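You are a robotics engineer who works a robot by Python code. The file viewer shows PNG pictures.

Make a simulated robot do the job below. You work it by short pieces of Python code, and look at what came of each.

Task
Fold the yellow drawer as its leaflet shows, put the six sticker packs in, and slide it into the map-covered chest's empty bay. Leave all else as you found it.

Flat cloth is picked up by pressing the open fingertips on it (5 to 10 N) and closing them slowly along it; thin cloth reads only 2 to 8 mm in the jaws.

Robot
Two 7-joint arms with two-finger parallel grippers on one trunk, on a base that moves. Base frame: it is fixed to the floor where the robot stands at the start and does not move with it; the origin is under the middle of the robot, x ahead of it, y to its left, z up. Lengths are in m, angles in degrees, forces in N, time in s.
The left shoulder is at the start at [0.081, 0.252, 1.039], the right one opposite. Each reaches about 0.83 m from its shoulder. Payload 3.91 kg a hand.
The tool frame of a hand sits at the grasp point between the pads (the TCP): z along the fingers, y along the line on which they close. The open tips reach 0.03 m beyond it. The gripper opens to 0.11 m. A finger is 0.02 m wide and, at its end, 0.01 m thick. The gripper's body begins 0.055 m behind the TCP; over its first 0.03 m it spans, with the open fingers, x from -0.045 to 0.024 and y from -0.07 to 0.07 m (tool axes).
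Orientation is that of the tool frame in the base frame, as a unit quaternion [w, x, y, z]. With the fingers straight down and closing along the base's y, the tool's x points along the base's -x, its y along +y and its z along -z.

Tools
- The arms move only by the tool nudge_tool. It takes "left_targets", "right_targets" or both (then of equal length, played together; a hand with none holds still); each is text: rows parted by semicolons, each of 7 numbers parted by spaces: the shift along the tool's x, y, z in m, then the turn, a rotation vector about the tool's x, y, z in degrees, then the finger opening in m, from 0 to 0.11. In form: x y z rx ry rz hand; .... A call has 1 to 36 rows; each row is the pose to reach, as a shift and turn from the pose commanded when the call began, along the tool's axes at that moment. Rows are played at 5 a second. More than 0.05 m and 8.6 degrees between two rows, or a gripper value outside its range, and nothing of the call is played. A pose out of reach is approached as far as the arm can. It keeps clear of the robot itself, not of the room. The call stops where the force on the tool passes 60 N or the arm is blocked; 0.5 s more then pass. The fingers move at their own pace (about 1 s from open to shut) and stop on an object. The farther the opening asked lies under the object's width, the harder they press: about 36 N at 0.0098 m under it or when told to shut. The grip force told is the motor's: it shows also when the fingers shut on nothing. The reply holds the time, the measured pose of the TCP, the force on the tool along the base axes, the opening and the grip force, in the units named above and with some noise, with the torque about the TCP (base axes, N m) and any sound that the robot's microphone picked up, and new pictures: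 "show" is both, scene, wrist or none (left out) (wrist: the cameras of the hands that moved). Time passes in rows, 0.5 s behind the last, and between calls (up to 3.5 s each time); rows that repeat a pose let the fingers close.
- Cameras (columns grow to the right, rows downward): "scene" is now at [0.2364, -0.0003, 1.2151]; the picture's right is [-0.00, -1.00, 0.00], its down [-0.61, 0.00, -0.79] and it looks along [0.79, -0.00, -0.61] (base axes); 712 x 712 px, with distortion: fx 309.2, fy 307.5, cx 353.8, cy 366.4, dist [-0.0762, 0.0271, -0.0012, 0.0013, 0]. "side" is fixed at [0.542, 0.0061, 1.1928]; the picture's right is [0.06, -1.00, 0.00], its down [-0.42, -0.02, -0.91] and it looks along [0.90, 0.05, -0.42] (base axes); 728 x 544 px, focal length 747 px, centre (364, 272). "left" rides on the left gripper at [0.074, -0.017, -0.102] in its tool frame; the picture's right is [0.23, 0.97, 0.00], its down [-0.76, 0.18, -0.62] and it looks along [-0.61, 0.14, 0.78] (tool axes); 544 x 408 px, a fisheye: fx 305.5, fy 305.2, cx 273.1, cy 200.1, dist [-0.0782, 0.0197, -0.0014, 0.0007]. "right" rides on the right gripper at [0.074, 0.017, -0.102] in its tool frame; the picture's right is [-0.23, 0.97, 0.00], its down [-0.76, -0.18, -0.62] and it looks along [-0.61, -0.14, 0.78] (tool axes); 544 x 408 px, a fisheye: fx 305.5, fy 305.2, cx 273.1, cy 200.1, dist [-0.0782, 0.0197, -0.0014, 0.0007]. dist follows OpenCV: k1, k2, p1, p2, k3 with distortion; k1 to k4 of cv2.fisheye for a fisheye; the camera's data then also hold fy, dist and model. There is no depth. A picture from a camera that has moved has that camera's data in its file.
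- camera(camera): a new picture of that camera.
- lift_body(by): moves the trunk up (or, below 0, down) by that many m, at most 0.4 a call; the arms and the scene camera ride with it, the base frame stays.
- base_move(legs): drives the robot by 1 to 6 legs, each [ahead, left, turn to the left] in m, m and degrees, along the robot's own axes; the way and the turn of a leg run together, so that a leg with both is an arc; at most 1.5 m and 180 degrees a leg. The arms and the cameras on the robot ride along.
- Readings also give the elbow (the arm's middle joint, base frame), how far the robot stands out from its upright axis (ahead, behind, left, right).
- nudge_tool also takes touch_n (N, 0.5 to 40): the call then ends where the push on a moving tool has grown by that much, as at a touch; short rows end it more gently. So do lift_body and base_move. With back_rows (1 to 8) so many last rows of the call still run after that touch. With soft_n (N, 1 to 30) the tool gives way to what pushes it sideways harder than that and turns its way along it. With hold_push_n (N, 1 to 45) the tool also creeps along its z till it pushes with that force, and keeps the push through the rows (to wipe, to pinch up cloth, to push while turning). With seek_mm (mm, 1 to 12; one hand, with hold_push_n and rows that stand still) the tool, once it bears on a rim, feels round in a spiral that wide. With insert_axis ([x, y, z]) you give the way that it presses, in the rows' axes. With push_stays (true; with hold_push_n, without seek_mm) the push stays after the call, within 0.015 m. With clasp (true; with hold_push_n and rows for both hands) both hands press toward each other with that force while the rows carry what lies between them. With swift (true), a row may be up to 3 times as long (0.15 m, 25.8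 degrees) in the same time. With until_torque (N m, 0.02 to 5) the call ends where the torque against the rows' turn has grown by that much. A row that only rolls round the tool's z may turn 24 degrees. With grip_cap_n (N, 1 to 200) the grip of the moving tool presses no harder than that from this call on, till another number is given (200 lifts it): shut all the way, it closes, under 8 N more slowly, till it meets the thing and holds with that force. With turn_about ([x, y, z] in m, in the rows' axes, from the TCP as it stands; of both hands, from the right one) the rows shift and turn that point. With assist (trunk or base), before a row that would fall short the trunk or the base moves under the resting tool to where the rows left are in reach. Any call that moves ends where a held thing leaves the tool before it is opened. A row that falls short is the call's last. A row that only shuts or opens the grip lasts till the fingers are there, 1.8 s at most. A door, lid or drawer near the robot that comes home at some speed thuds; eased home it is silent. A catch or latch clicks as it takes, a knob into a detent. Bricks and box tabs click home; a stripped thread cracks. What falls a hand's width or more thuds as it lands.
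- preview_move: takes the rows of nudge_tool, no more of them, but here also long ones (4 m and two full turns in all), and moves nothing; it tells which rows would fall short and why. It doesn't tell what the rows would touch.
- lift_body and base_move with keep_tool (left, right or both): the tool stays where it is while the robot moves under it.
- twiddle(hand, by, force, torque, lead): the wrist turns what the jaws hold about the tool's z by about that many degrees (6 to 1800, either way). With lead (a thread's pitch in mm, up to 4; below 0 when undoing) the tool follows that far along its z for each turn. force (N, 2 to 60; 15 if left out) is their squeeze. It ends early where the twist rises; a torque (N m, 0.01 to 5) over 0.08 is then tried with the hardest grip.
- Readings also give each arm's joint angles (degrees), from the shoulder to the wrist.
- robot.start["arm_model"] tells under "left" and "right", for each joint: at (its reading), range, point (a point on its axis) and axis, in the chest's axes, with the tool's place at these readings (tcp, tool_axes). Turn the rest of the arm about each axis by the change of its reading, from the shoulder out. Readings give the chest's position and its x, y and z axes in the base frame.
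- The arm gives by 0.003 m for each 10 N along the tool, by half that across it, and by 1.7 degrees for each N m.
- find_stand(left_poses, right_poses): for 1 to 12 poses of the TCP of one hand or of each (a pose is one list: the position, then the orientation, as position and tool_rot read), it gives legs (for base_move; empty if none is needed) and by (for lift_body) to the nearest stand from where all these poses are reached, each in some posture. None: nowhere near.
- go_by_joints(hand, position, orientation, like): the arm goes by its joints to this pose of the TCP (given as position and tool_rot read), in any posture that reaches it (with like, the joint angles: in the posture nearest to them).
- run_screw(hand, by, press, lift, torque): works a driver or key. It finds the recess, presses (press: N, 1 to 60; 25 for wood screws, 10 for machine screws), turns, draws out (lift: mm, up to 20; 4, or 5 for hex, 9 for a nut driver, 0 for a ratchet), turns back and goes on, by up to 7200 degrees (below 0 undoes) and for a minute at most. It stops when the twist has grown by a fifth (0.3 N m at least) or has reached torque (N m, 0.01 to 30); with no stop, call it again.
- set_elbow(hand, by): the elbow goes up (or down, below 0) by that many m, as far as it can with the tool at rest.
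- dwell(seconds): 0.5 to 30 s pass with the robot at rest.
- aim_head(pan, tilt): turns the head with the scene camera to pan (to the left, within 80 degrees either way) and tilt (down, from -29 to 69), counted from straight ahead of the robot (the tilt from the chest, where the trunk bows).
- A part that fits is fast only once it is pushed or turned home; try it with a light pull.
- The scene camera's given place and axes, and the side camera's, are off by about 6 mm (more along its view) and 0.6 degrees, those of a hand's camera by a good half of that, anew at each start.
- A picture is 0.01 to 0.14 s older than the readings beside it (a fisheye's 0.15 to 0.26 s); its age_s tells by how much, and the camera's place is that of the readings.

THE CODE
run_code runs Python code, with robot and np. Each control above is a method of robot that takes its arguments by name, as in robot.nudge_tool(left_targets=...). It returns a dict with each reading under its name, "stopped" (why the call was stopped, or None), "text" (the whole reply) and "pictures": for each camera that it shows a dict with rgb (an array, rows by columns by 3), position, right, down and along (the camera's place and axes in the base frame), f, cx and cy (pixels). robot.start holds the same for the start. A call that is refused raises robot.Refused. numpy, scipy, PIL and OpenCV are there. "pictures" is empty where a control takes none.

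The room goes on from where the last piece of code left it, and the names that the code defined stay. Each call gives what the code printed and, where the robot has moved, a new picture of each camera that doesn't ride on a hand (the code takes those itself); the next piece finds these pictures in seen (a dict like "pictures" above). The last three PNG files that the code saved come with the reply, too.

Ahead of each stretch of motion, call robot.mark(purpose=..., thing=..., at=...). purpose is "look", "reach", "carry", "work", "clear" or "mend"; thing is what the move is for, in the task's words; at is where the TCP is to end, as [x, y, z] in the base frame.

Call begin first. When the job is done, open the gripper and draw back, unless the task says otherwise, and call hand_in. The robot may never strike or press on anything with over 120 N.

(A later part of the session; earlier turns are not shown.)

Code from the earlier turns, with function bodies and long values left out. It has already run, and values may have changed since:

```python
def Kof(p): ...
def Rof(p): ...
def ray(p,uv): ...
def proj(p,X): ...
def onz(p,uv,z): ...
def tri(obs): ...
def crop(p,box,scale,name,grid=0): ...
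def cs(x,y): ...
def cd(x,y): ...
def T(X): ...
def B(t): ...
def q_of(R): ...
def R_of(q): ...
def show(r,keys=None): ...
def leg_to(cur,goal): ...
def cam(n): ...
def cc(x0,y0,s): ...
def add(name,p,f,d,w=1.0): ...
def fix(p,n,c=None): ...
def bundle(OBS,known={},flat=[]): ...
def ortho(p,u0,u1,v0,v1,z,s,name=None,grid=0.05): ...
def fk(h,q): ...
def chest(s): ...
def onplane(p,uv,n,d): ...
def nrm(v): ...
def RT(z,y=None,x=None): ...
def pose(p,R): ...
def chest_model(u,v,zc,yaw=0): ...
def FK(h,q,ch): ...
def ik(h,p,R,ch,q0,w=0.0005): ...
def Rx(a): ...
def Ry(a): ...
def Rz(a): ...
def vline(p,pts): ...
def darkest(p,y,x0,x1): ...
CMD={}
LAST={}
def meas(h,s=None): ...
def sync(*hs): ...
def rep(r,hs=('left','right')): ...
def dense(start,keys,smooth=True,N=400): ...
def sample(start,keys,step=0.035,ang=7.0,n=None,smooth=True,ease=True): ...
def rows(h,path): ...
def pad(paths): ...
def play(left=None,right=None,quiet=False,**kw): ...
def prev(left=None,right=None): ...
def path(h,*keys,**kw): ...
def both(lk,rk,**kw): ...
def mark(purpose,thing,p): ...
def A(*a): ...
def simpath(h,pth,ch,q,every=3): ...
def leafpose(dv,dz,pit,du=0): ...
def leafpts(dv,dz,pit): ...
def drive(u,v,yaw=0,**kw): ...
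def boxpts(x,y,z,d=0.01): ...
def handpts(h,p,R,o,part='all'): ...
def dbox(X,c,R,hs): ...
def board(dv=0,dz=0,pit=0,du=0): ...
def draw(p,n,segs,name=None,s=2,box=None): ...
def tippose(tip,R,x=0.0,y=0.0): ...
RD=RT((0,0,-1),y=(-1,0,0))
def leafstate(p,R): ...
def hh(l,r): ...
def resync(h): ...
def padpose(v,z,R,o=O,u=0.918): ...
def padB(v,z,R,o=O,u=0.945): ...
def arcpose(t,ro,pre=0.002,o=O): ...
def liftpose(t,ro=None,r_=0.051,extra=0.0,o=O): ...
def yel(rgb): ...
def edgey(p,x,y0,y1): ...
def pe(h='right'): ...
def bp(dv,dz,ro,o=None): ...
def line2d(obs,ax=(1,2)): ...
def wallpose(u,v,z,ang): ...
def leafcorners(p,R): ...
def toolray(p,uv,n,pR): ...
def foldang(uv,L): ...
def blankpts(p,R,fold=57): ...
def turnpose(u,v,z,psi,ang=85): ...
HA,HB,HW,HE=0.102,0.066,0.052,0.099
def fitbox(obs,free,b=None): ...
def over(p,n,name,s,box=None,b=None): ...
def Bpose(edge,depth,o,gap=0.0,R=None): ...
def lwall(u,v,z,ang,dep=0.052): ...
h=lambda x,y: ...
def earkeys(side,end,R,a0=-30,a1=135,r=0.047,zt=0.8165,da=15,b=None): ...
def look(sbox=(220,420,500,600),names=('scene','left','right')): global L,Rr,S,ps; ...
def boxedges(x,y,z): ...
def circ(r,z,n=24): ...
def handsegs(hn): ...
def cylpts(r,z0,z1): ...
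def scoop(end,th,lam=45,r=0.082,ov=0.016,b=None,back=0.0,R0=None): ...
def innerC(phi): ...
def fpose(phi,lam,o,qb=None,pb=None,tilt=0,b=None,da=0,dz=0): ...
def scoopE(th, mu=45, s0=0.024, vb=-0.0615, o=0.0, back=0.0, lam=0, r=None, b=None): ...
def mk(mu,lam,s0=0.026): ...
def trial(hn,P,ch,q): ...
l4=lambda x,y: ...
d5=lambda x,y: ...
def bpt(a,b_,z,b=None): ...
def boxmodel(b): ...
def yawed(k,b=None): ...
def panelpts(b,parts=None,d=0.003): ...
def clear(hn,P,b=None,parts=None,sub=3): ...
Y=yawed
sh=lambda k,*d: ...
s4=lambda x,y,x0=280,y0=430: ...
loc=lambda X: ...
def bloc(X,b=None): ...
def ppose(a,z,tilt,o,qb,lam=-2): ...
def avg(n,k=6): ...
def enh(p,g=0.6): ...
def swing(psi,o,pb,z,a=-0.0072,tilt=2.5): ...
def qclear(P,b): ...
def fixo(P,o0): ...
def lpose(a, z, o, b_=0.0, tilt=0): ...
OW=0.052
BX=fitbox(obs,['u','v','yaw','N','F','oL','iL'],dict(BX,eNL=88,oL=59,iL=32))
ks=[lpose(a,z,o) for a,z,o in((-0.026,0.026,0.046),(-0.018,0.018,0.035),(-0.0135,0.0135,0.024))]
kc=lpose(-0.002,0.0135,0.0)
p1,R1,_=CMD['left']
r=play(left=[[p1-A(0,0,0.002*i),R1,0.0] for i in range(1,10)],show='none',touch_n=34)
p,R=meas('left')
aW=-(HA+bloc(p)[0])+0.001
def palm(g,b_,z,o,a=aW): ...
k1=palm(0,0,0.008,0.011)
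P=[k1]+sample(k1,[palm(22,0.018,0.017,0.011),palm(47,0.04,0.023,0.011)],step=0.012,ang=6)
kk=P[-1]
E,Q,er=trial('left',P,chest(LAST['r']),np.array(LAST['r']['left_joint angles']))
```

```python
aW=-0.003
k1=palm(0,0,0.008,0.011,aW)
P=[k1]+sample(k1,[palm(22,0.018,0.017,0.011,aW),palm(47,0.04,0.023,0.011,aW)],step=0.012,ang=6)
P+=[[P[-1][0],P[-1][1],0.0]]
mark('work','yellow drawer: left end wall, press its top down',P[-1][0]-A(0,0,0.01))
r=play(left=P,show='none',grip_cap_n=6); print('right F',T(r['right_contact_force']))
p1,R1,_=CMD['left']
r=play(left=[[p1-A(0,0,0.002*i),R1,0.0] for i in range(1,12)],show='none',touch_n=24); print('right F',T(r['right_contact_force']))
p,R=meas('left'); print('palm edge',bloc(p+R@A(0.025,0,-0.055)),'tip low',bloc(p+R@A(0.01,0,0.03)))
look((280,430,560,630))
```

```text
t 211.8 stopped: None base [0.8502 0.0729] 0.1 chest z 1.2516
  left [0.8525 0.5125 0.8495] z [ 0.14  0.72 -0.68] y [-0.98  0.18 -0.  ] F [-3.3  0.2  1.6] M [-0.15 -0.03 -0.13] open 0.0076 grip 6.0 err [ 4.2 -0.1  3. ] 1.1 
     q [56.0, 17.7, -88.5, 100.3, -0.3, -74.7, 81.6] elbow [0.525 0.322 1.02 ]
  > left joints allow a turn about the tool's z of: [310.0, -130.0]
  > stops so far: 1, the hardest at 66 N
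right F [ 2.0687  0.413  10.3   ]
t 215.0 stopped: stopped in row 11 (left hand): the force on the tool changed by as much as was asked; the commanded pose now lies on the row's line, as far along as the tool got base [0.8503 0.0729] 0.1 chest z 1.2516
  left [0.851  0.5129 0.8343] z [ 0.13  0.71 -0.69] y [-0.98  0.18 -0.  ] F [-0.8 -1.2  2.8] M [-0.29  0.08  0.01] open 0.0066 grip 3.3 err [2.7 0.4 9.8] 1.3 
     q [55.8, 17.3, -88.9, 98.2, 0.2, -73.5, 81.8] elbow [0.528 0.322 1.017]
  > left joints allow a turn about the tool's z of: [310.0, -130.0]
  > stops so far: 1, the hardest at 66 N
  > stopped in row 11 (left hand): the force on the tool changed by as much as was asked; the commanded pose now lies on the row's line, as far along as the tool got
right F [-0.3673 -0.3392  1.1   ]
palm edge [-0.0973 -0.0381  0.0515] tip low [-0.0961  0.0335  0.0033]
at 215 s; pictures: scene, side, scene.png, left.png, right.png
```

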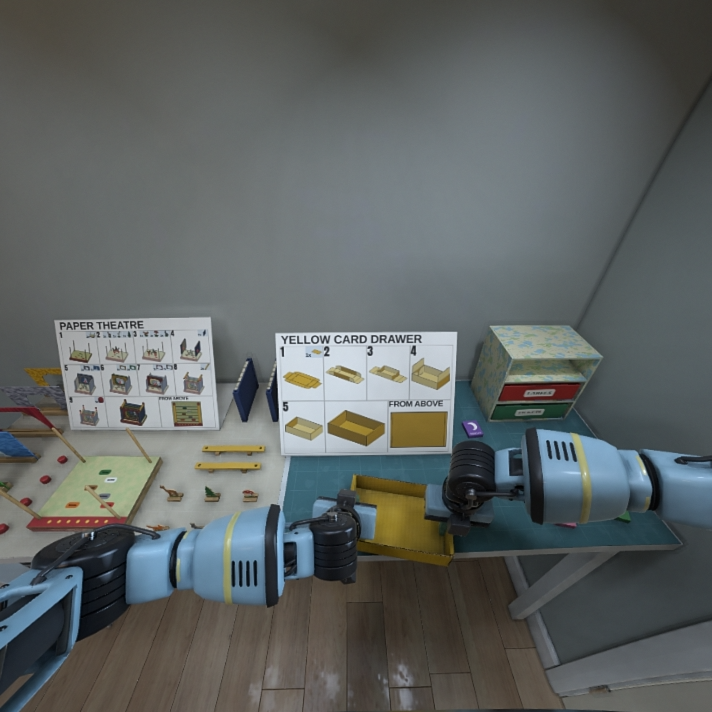

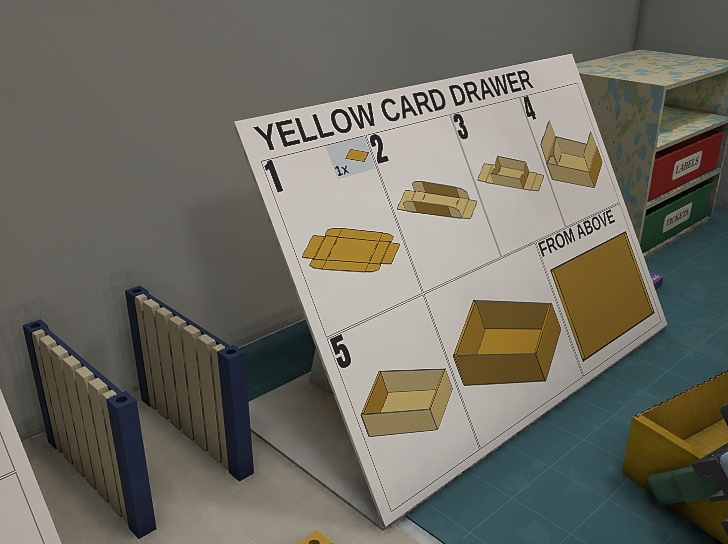

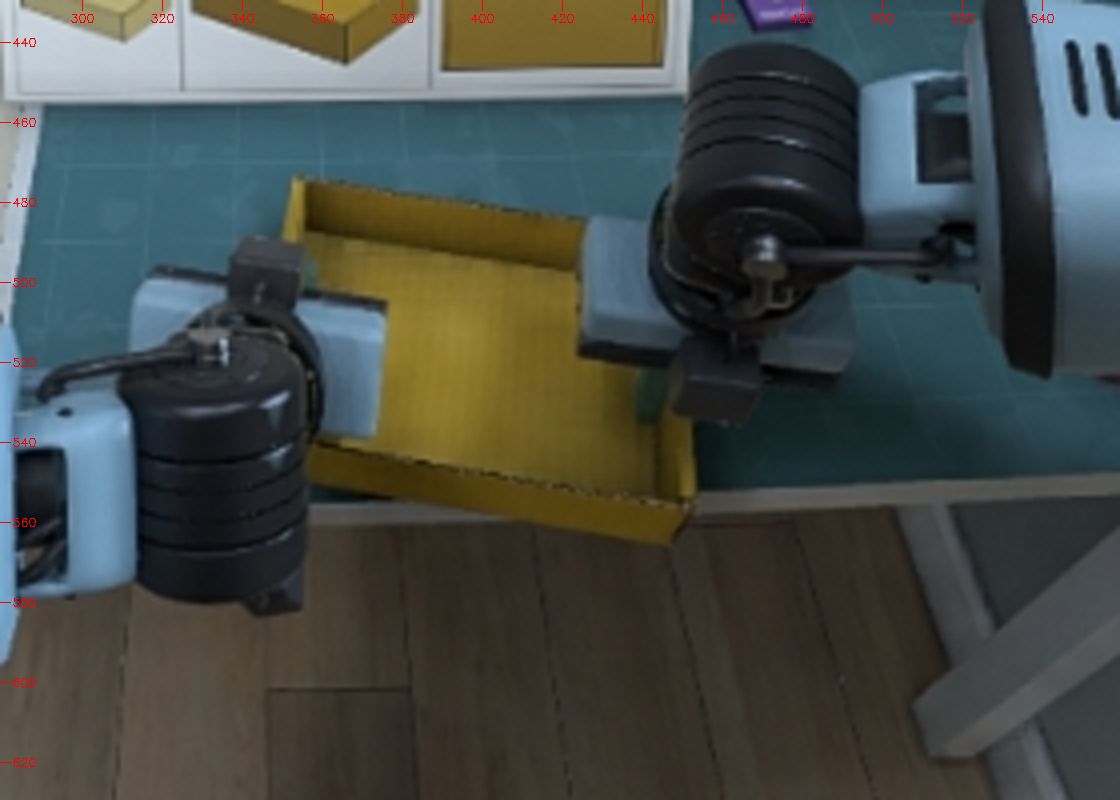

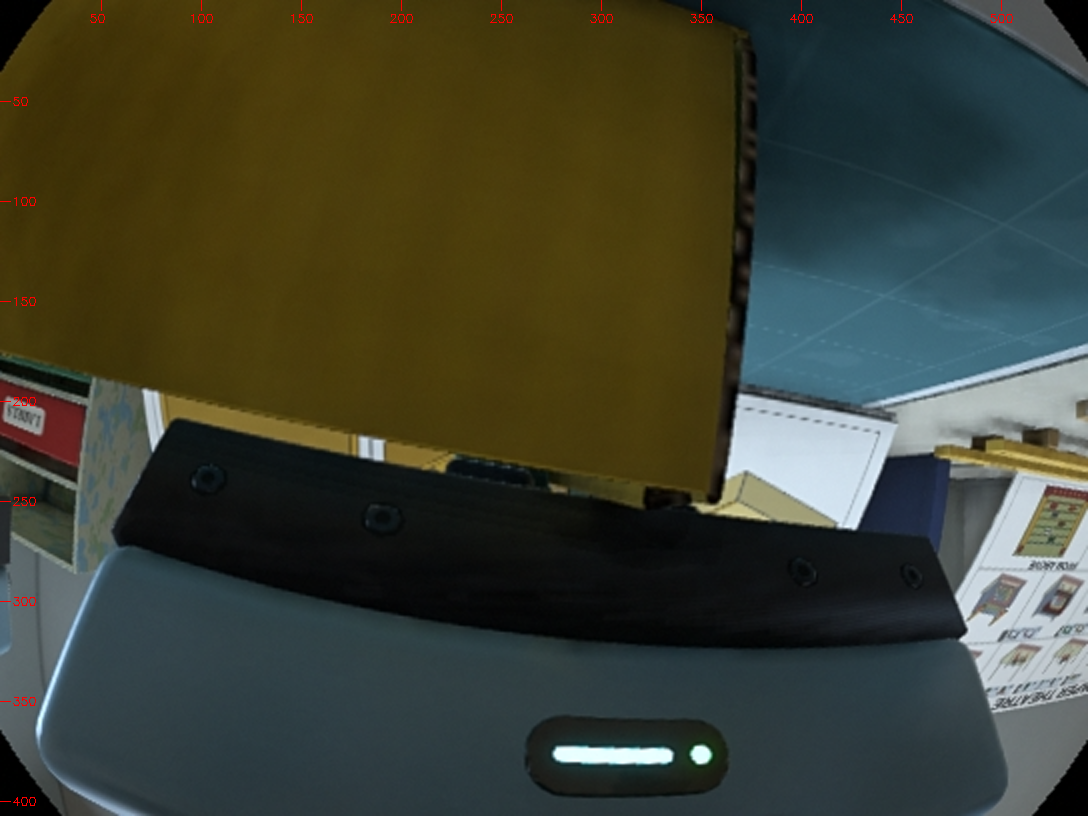

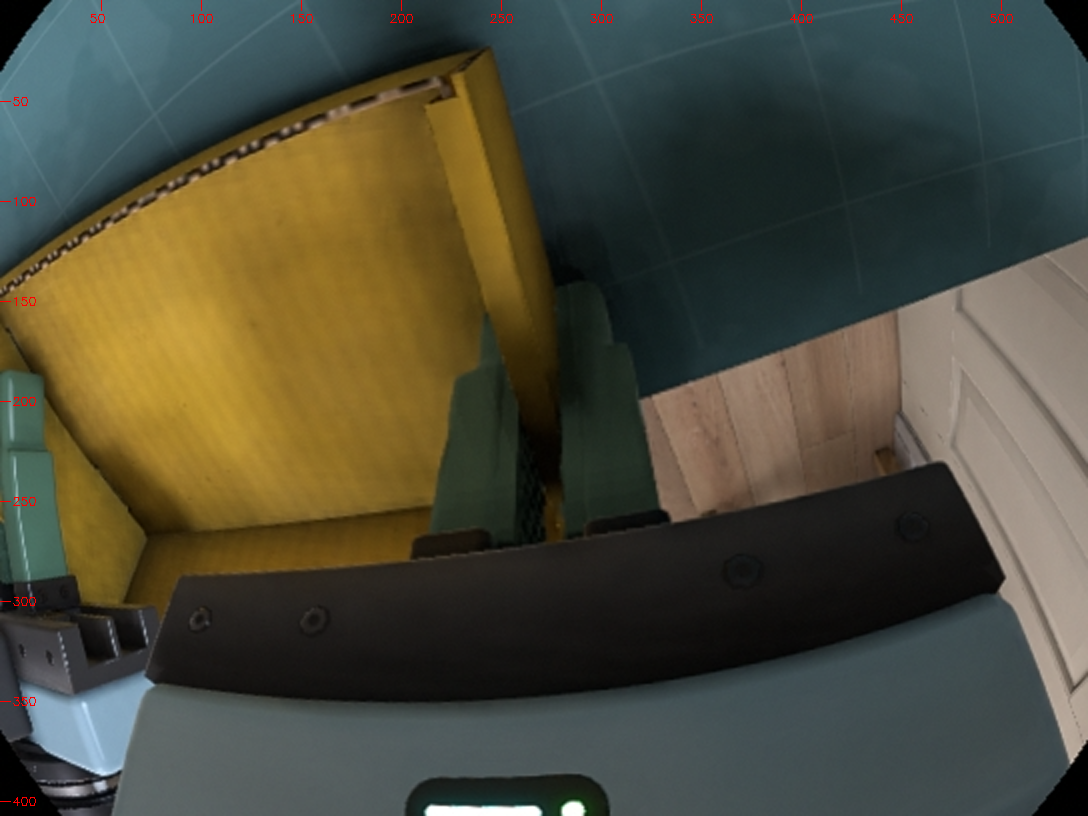

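```python
Rr=avg('right'); Sd=avg('side'); L=avg('left')
crop(enh(Rr),(0,150,130,320),6,'/tmp/right.png',10); crop(enh(Sd),(610,380,728,544),6,'/tmp/side.png',10); crop(enh(L,0.45),(250,190,400,300),7,'/tmp/left.png',10);
```

```text
at 215 s; pictures: right.png, side.png, left.png
```

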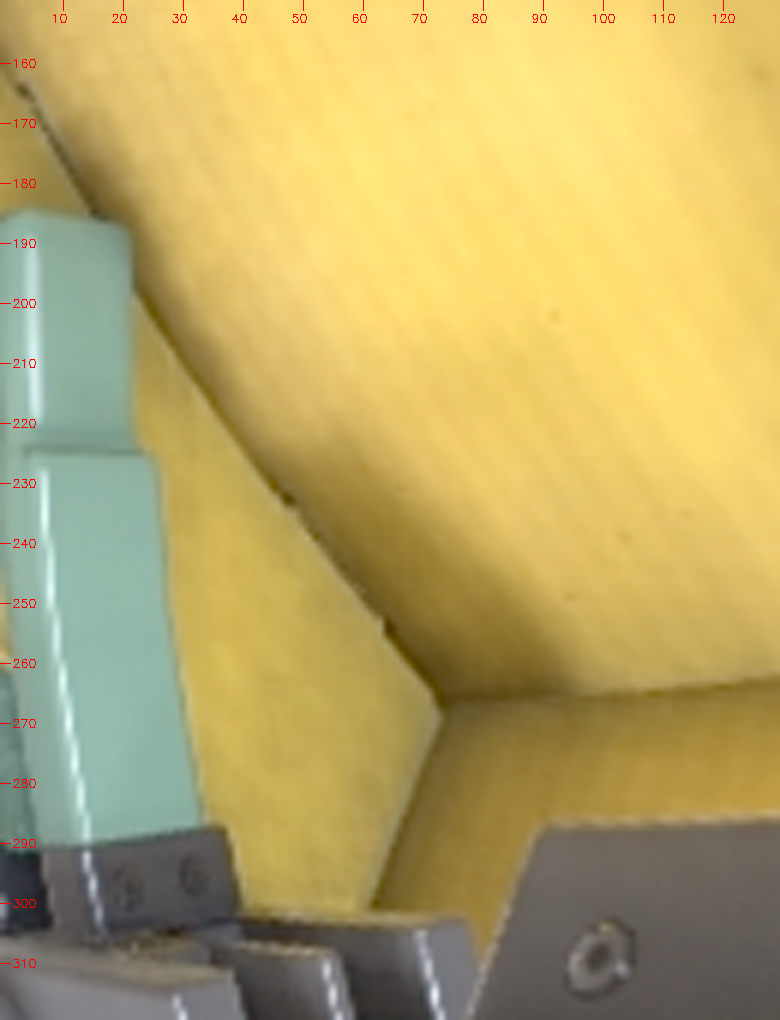

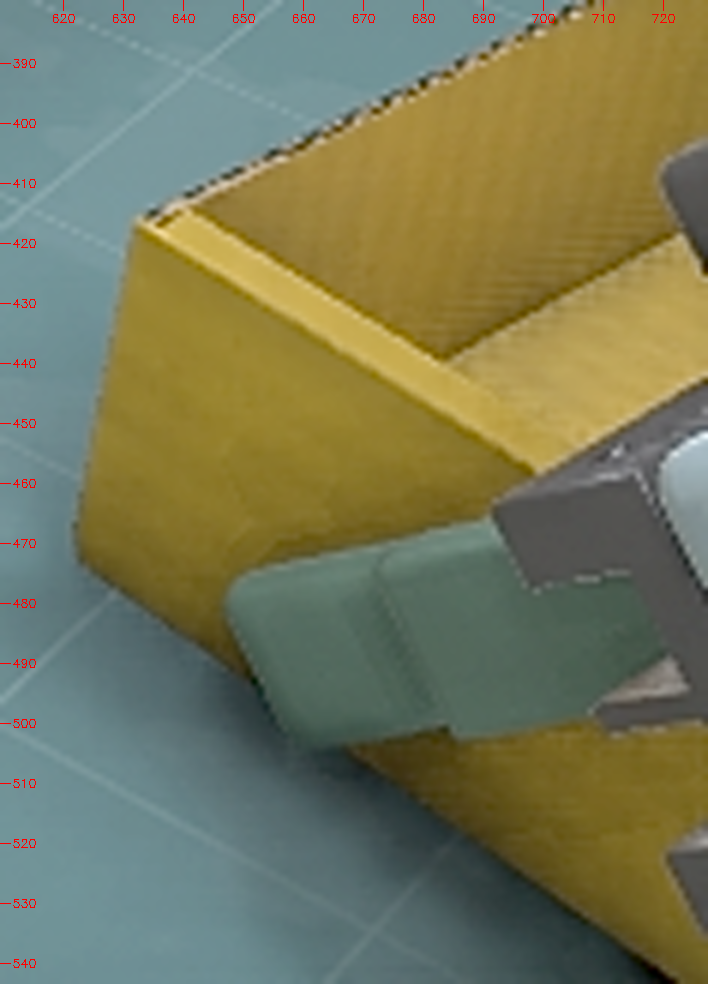

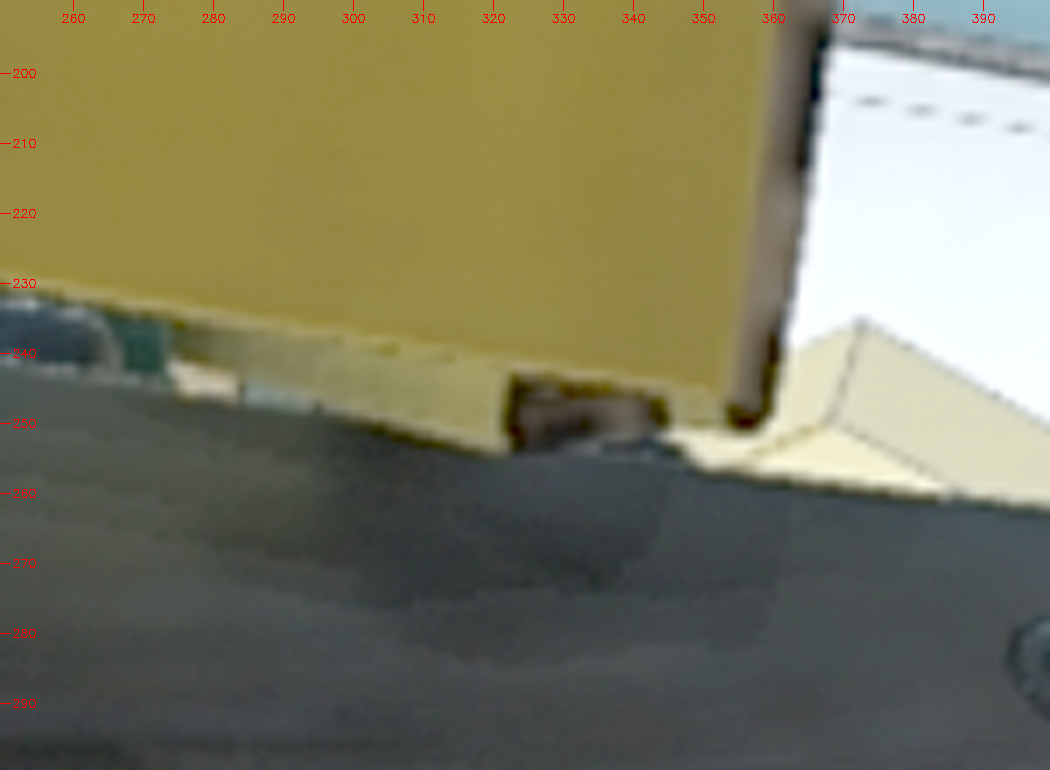

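```python
p1,R1,_=CMD['left']
mark('work','yellow drawer: left end wall, press it home',p1-A(0,0,0.001))
r=play(left=[[p1,R1,0.0]]*2+[[p1-A(0,0,0.002*i),R1,0.0] for i in range(1,6)],show='none',grip_cap_n=22,touch_n=30); print('right F',T(r['right_contact_force']))
p,R=meas('left'); print('palm edge',bloc(p+R@A(0.025,0,-0.055)),'tip low',bloc(p+R@A(0.01,0,0.03)))
Rr=avg('right'); L=avg('left')
crop(enh(Rr),(0,150,130,320),6,'/tmp/right.png',10); crop(enh(L,0.45),(250,190,400,300),7,'/tmp/left.png',10);
```

```text
t 216.8 stopped: None base [0.8502 0.0729] 0.1 chest z 1.2524
  left [0.8517 0.5131 0.8355] z [ 0.13  0.71 -0.69] y [-0.98  0.18 -0.  ] F [-8.7 -1.9 30.5] M [-0.79  0.47  0.15] open 0.006 grip 22.3 err [ 0.6  0.2 11.2] 0.4 
     q [55.4, 17.0, -88.7, 97.6, -0.1, -73.0, 81.4] elbow [0.528 0.318 1.015]
  > left joints allow a turn about the tool's z of: [310.0, -130.0]
  > stops so far: 1, the hardest at 66 N
right F [4.7191 2.9966 3.8   ]
palm edge [-0.097  -0.0378  0.0526] tip low [-0.0955  0.0339  0.0045]
at 217 s; pictures: scene, side, right.png, left.png
```

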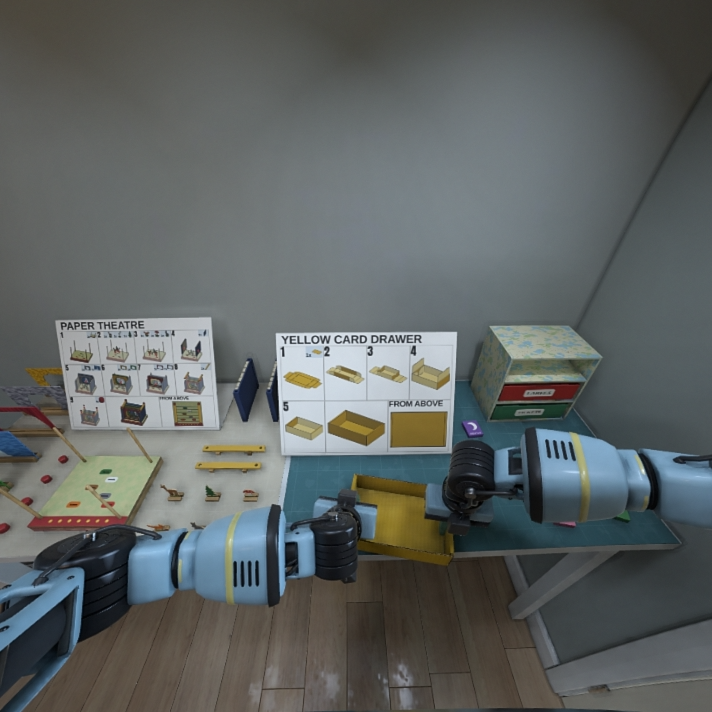

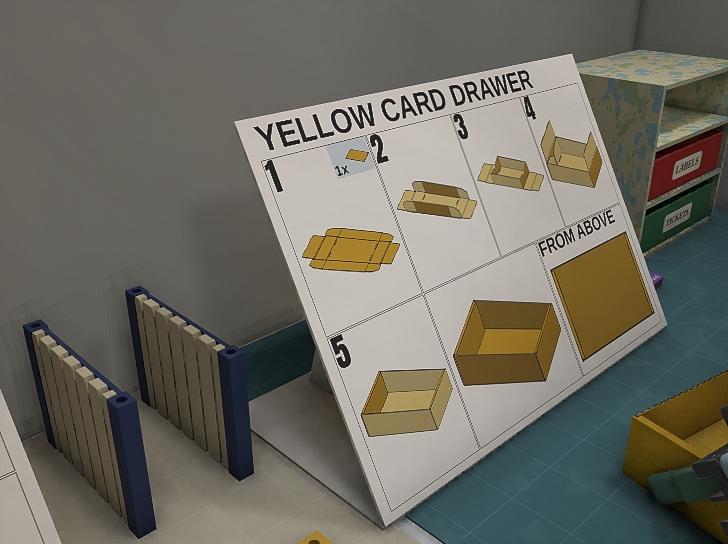

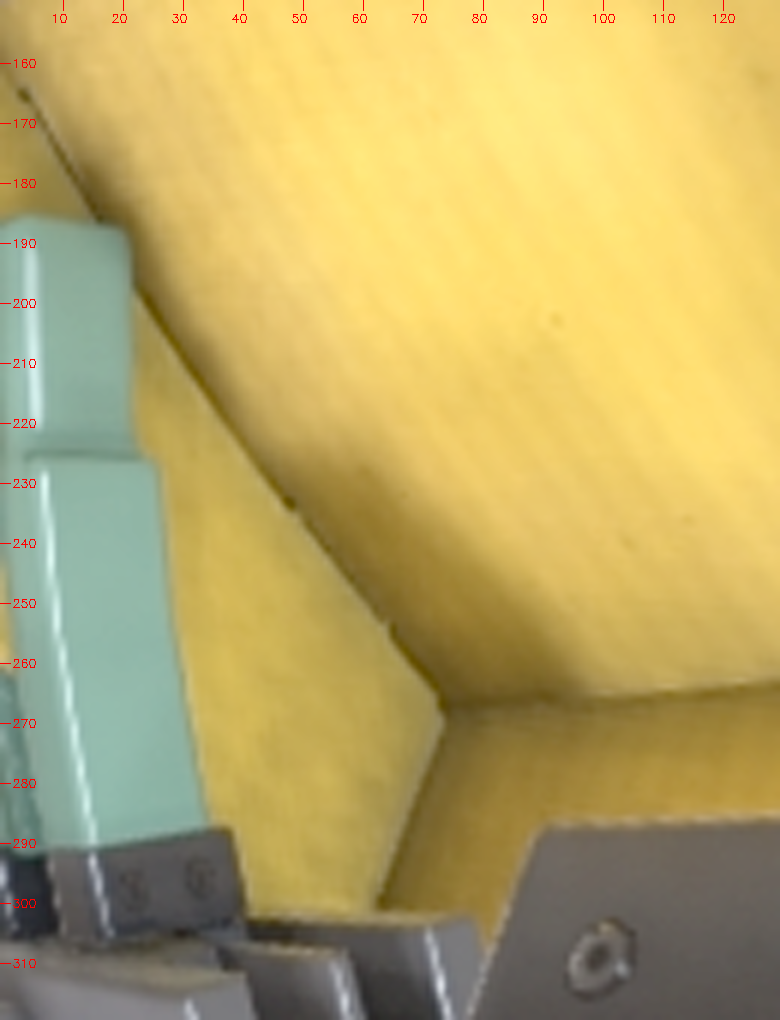

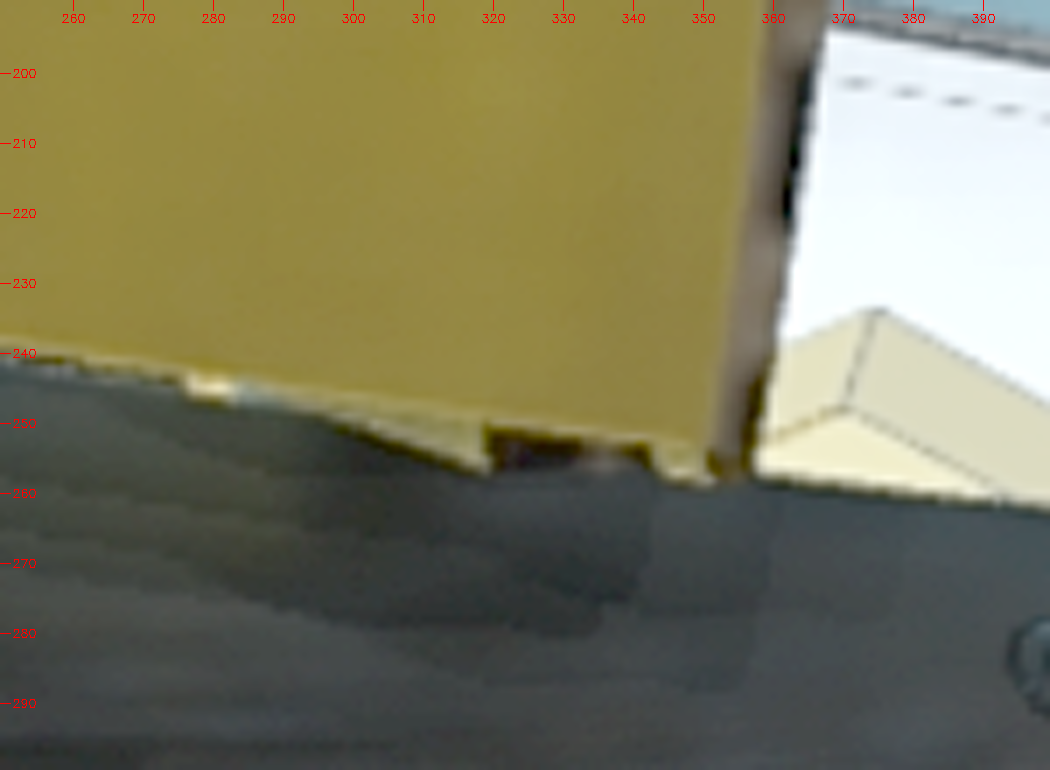

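```python
aW=-0.0025
k1=palm(47,0.04,0.013,0.013,aW)
P=[k1]+sample(k1,[palm(24,0.02,0.015,0.013,aW),palm(0,0.0,0.0135,0.013,aW)],step=0.012,ang=6.5)
mark('work','yellow drawer: left end wall, pinch upright',P[-1][0])
r=play(left=P,show='none'); print('right F',T(r['right_contact_force']))
Rr=avg('right'); L=avg('left')
crop(enh(Rr),(0,150,130,320),6,'/tmp/right.png',10); crop(enh(L),(230,10,370,190),6,'/tmp/left.png',10);
```

```text
t 220.3 stopped: None base [0.8503 0.0729] 0.1 chest z 1.2508
  left [0.8454 0.4936 0.8441] z [ 0.01  0.02 -1.  ] y [-0.99  0.16 -0.  ] F [0.4 0.3 0.2] M [-0.01 -0.04  0.01] open 0.013 grip 0.3 err [ 0.5 -1.3 -2.4] 0.9 
     q [62.6, 9.9, -76.1, 83.0, 51.7, -90.2, 58.8] elbow [0.569 0.356 1.046]
  > left joints allow a turn about the tool's z of: [240.0, -140.0]
  > stops so far: 1, the hardest at 66 N
right F [-0.4239  0.0169  2.4   ]
at 220 s; pictures: scene, side, right.png, left.png
```

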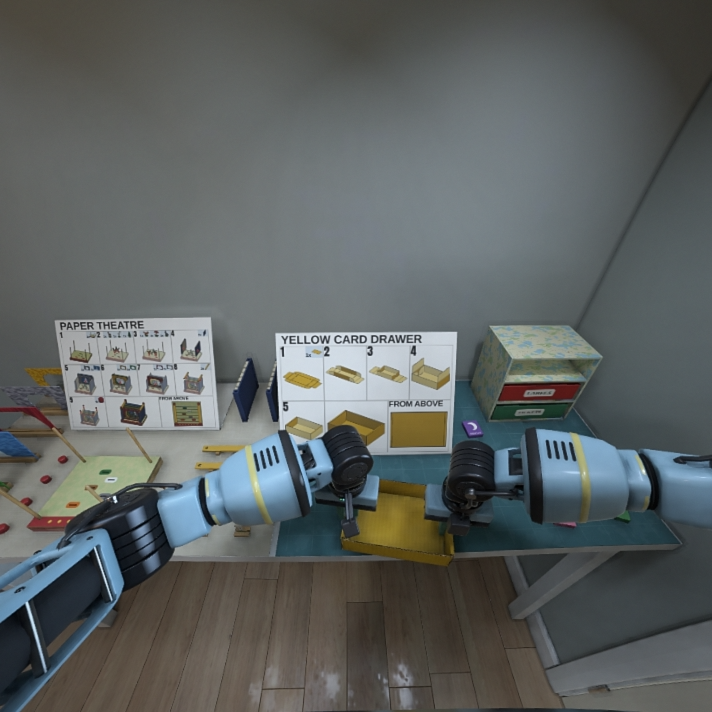

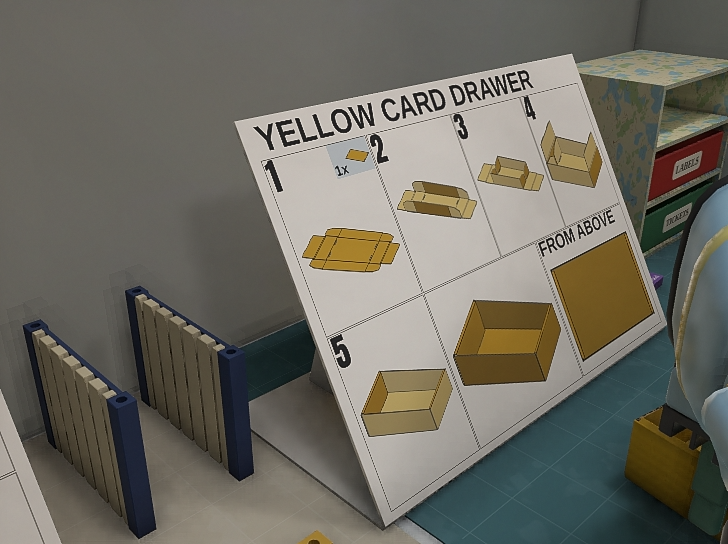

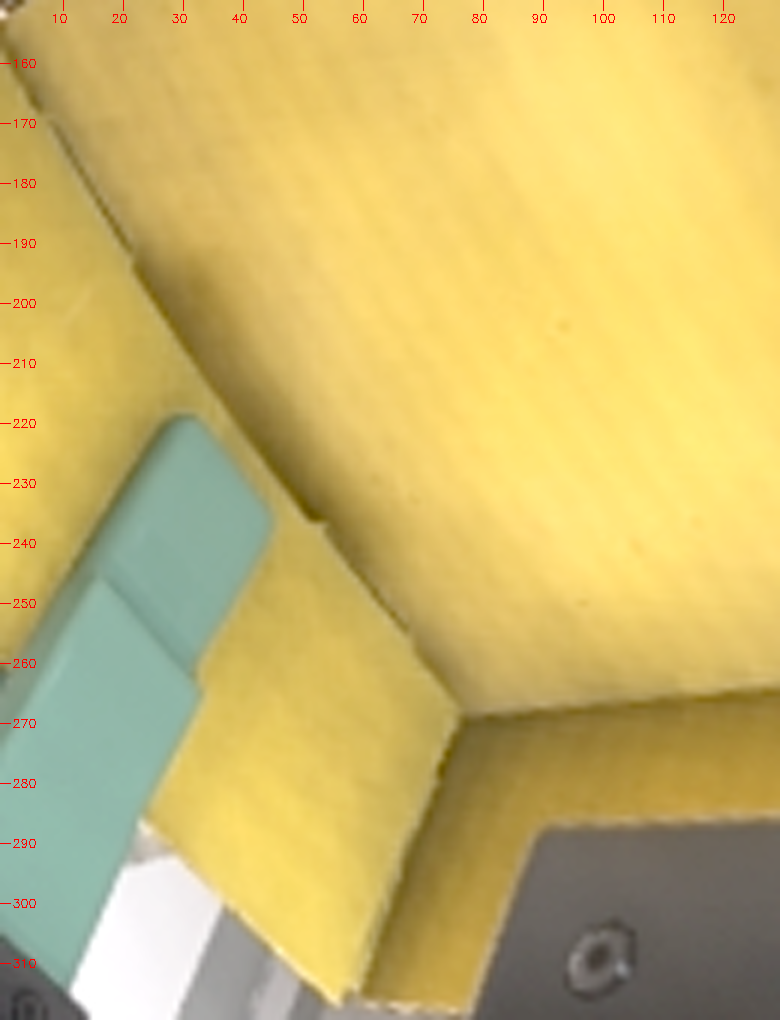

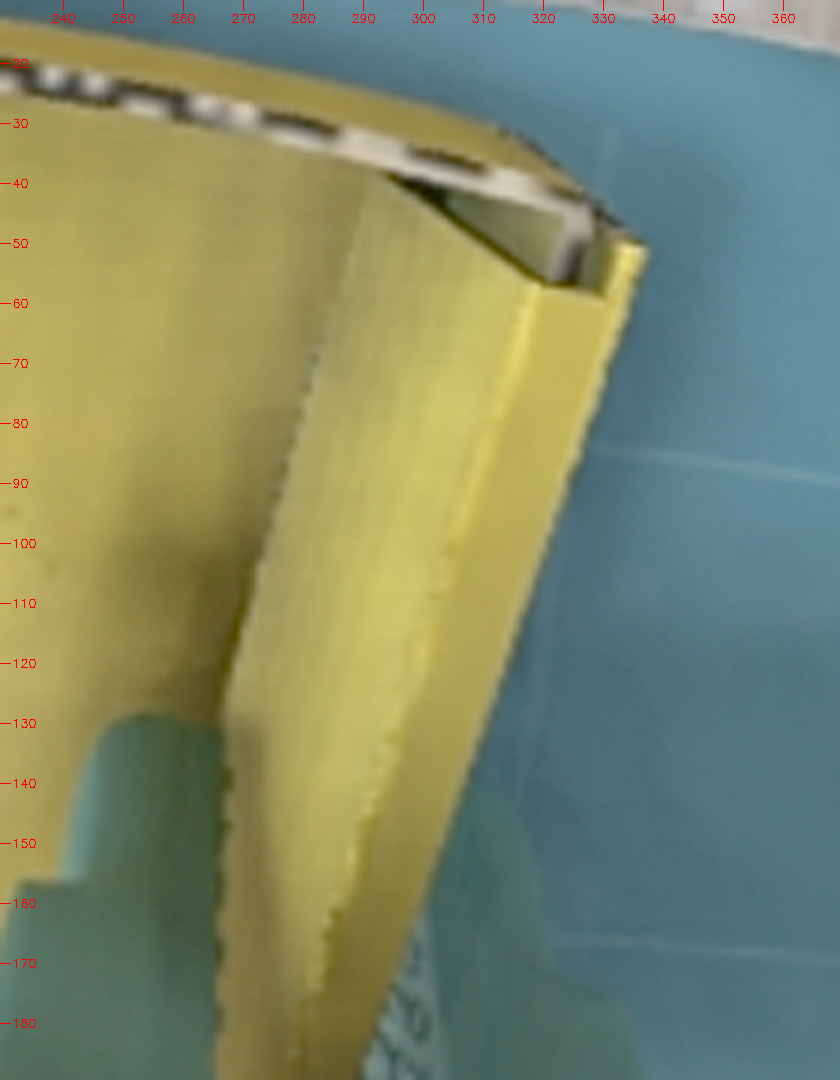

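```python
kc=lpose(-0.0025,0.0135,0.0,tilt=1.0); kc[0]=CMD['left'][0].copy()
mark('work','yellow drawer: left end wall, pinch upright',kc[0])
r=play(left=[kc,kc],show='none',grip_cap_n=22); print('right F',T(r['right_contact_force']))
L=avg('left'); crop(enh(L),(230,10,370,190),6,'/tmp/left.png',10);
```

```text
t 221.1 stopped: None base [0.8503 0.0729] 0.1 chest z 1.2508
  left [0.8456 0.4938 0.8444] z [-0.01  0.02 -1.  ] y [-0.99  0.17  0.02] F [ 1.4 -0.5  0.8] M [-0.17 -0.14 -0.1 ] open 0.0057 grip 16.5 err [ 0.7 -1.1 -2.1] 1.1 
     q [62.8, 9.5, -76.5, 82.8, 51.2, -90.7, 58.9] elbow [0.571 0.358 1.049]
  > left joints allow a turn about the tool's z of: [240.0, -140.0]
  > stops so far: 1, the hardest at 66 N
right F [-1.5488  0.2032  2.3   ]
at 221 s; pictures: scene, side, left.png
```

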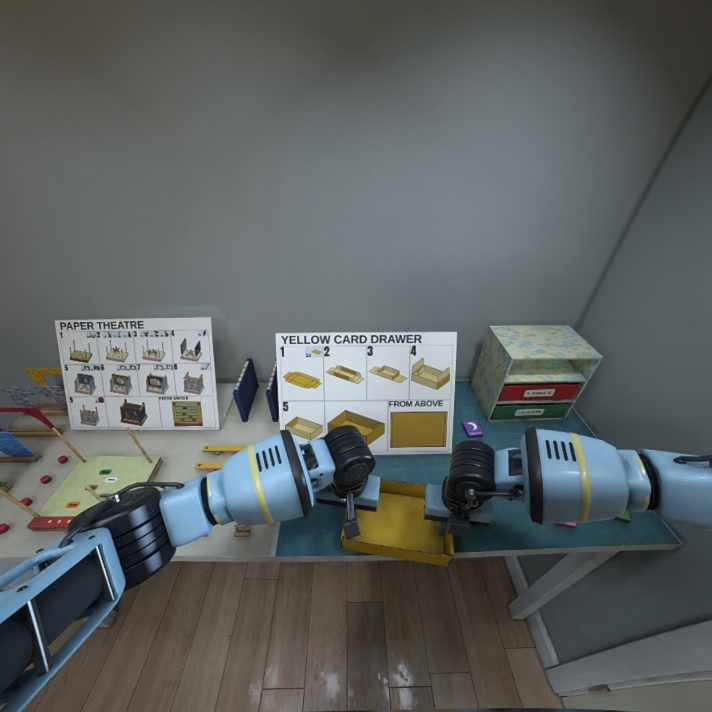

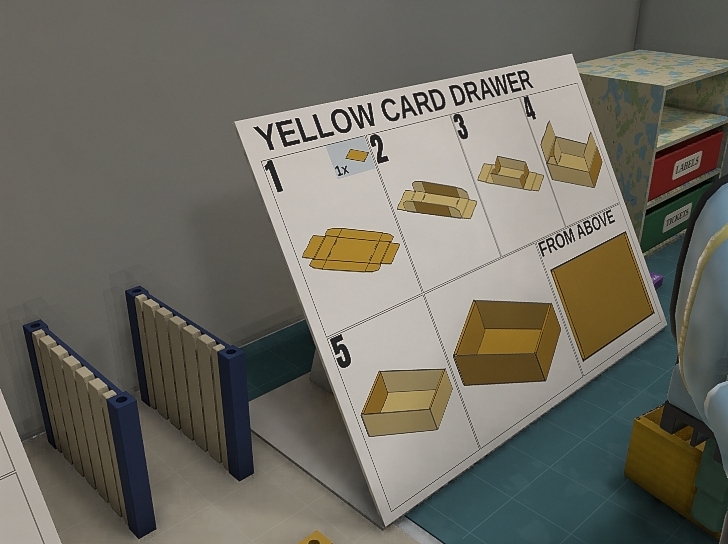

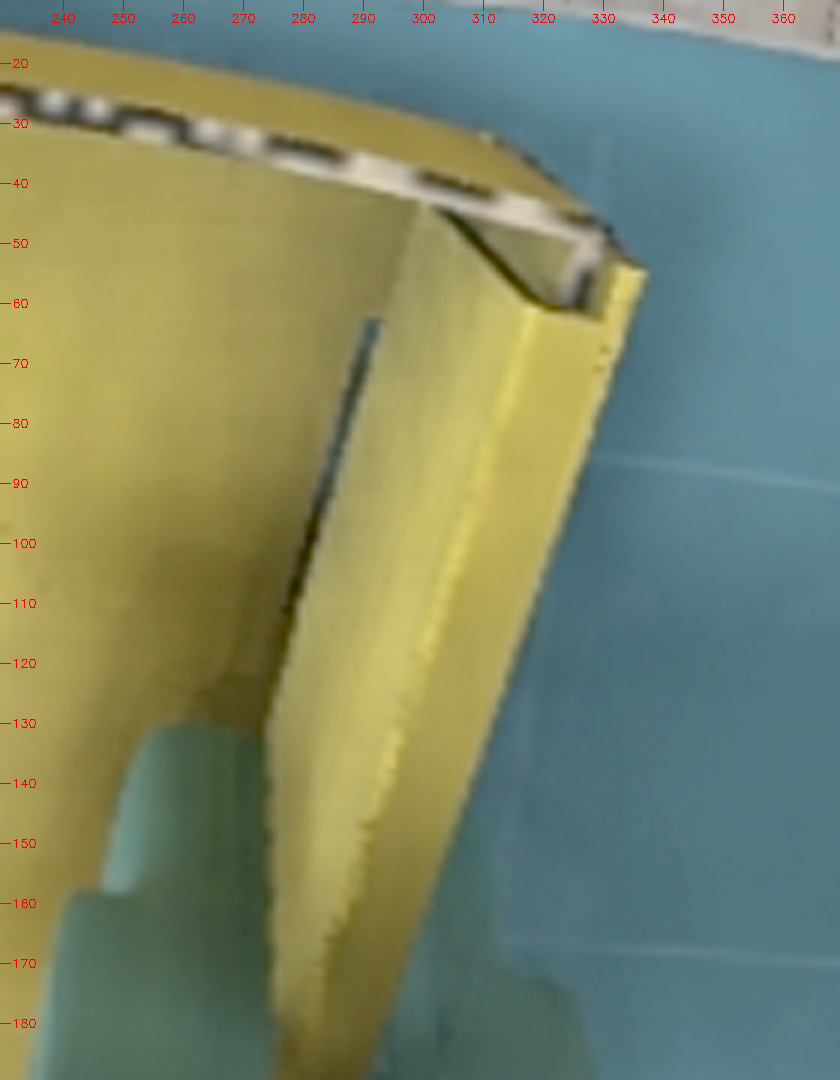

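```python
p1,R1,_=CMD['left']
mark('work','yellow drawer: left end wall, press it home',p1-A(0,0,0.008))
r=play(left=[[p1-A(0,0,0.002*i),R1,0.0] for i in range(1,10)],show='none',touch_n=34); print('right F',T(r['right_contact_force']))
L=avg('left'); crop(enh(L),(230,10,370,190),6,'/tmp/left.png',10);
```

```text
t 223.3 stopped: None base [0.8503 0.0729] 0.1 chest z 1.2519
  left [0.8467 0.4945 0.838 ] z [-0.01  0.02 -1.  ] y [-0.99  0.17  0.01] F [-1.1 -4.1 23.8] M [-0.06 -0.14 -0.13] open 0.006 grip 22.5 err [ 1.8 -0.3  9.5] 1.4 
     q [62.2, 9.3, -76.6, 81.5, 50.5, -89.4, 58.1] elbow [0.571 0.351 1.048]
  > left joints allow a turn about the tool's z of: [240.0, -140.0]
  > stops so far: 1, the hardest at 66 N
right F [0.2479 4.4484 3.3   ]
at 223 s; pictures: scene, side, left.png
```

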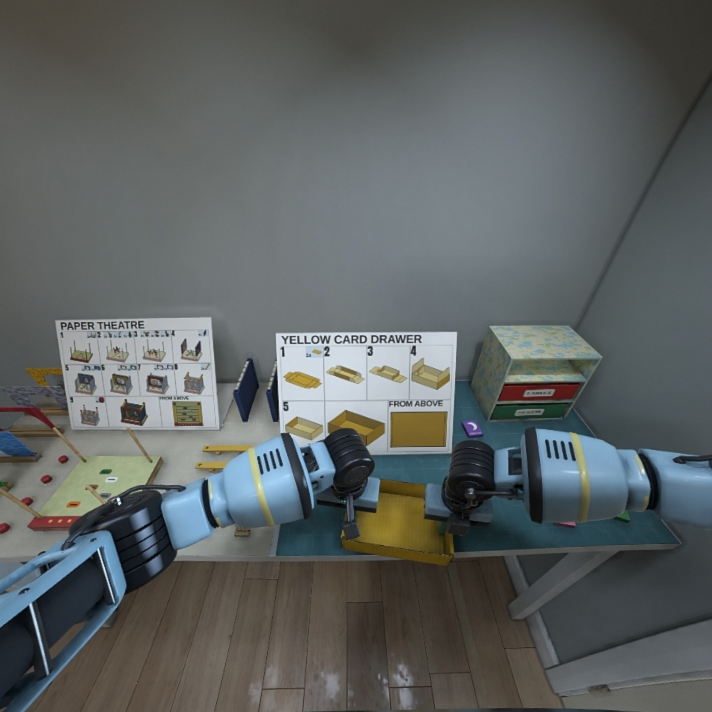

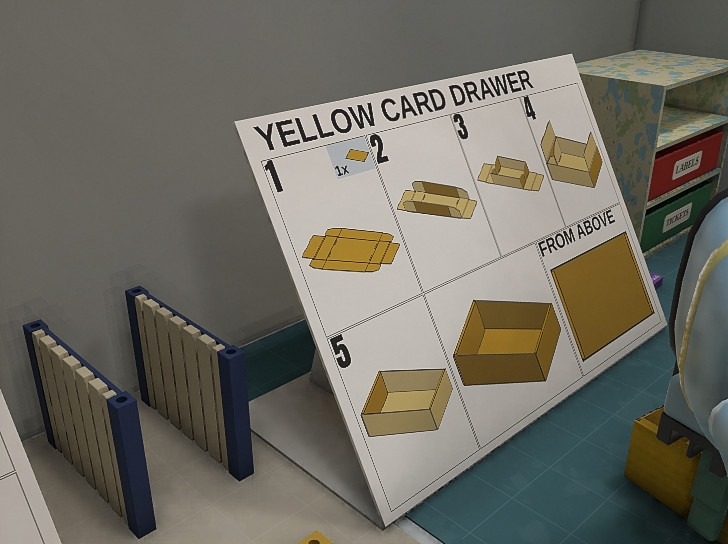

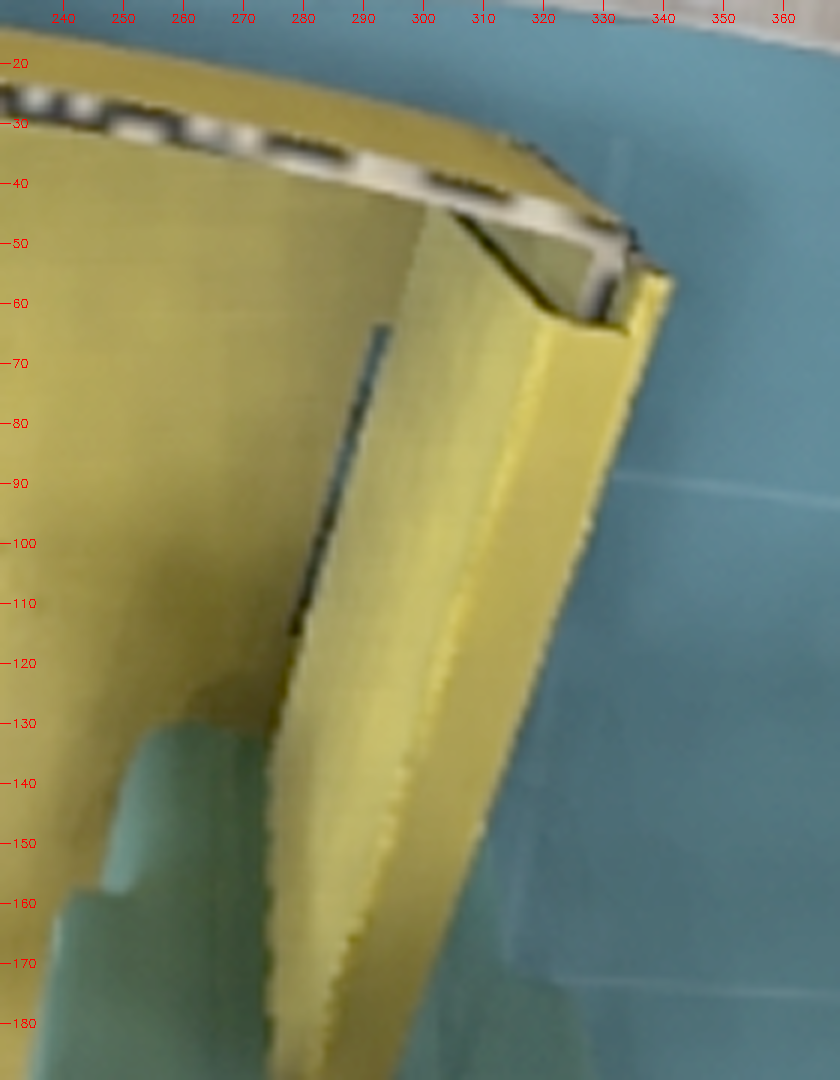

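```python
p1,R1,_=CMD['left']; R2=Rz(BX['yaw'])@Ry(-0.6)@RD
mark('work','yellow drawer: left end wall, press it home',meas('left')[0]-A(0,0,0.003))
r=play(left=[[p1,R2,0.0]]+[[p1-A(0,0,0.002*i),R2,0.0] for i in range(1,6)],show='none',grip_cap_n=36,touch_n=24); print('right F',T(r['right_contact_force']))
L=avg('left'); crop(enh(L),(230,10,370,190),6,'/tmp/left.png',10);
```

```text
t 224.9 stopped: None base [0.8502 0.0729] 0.1 chest z 1.2534
  left [0.8466 0.4947 0.8355] z [ 0.01  0.02 -1.  ] y [-0.99  0.17 -0.  ] F [-5.1 -3.8 39.4] M [-0.02  0.31 -0.15] open 0.0062 grip 35.5 err [ 1.8 -0.1 17. ] 1.6 
     q [61.7, 9.6, -76.2, 81.4, 50.5, -88.5, 57.4] elbow [0.571 0.354 1.043]
  > left joints allow a turn about the tool's z of: [240.0, -140.0]
  > stops so far: 1, the hardest at 66 N
right F [-0.8995  4.0695  1.8   ]
at 225 s; pictures: scene, side, left.png
```

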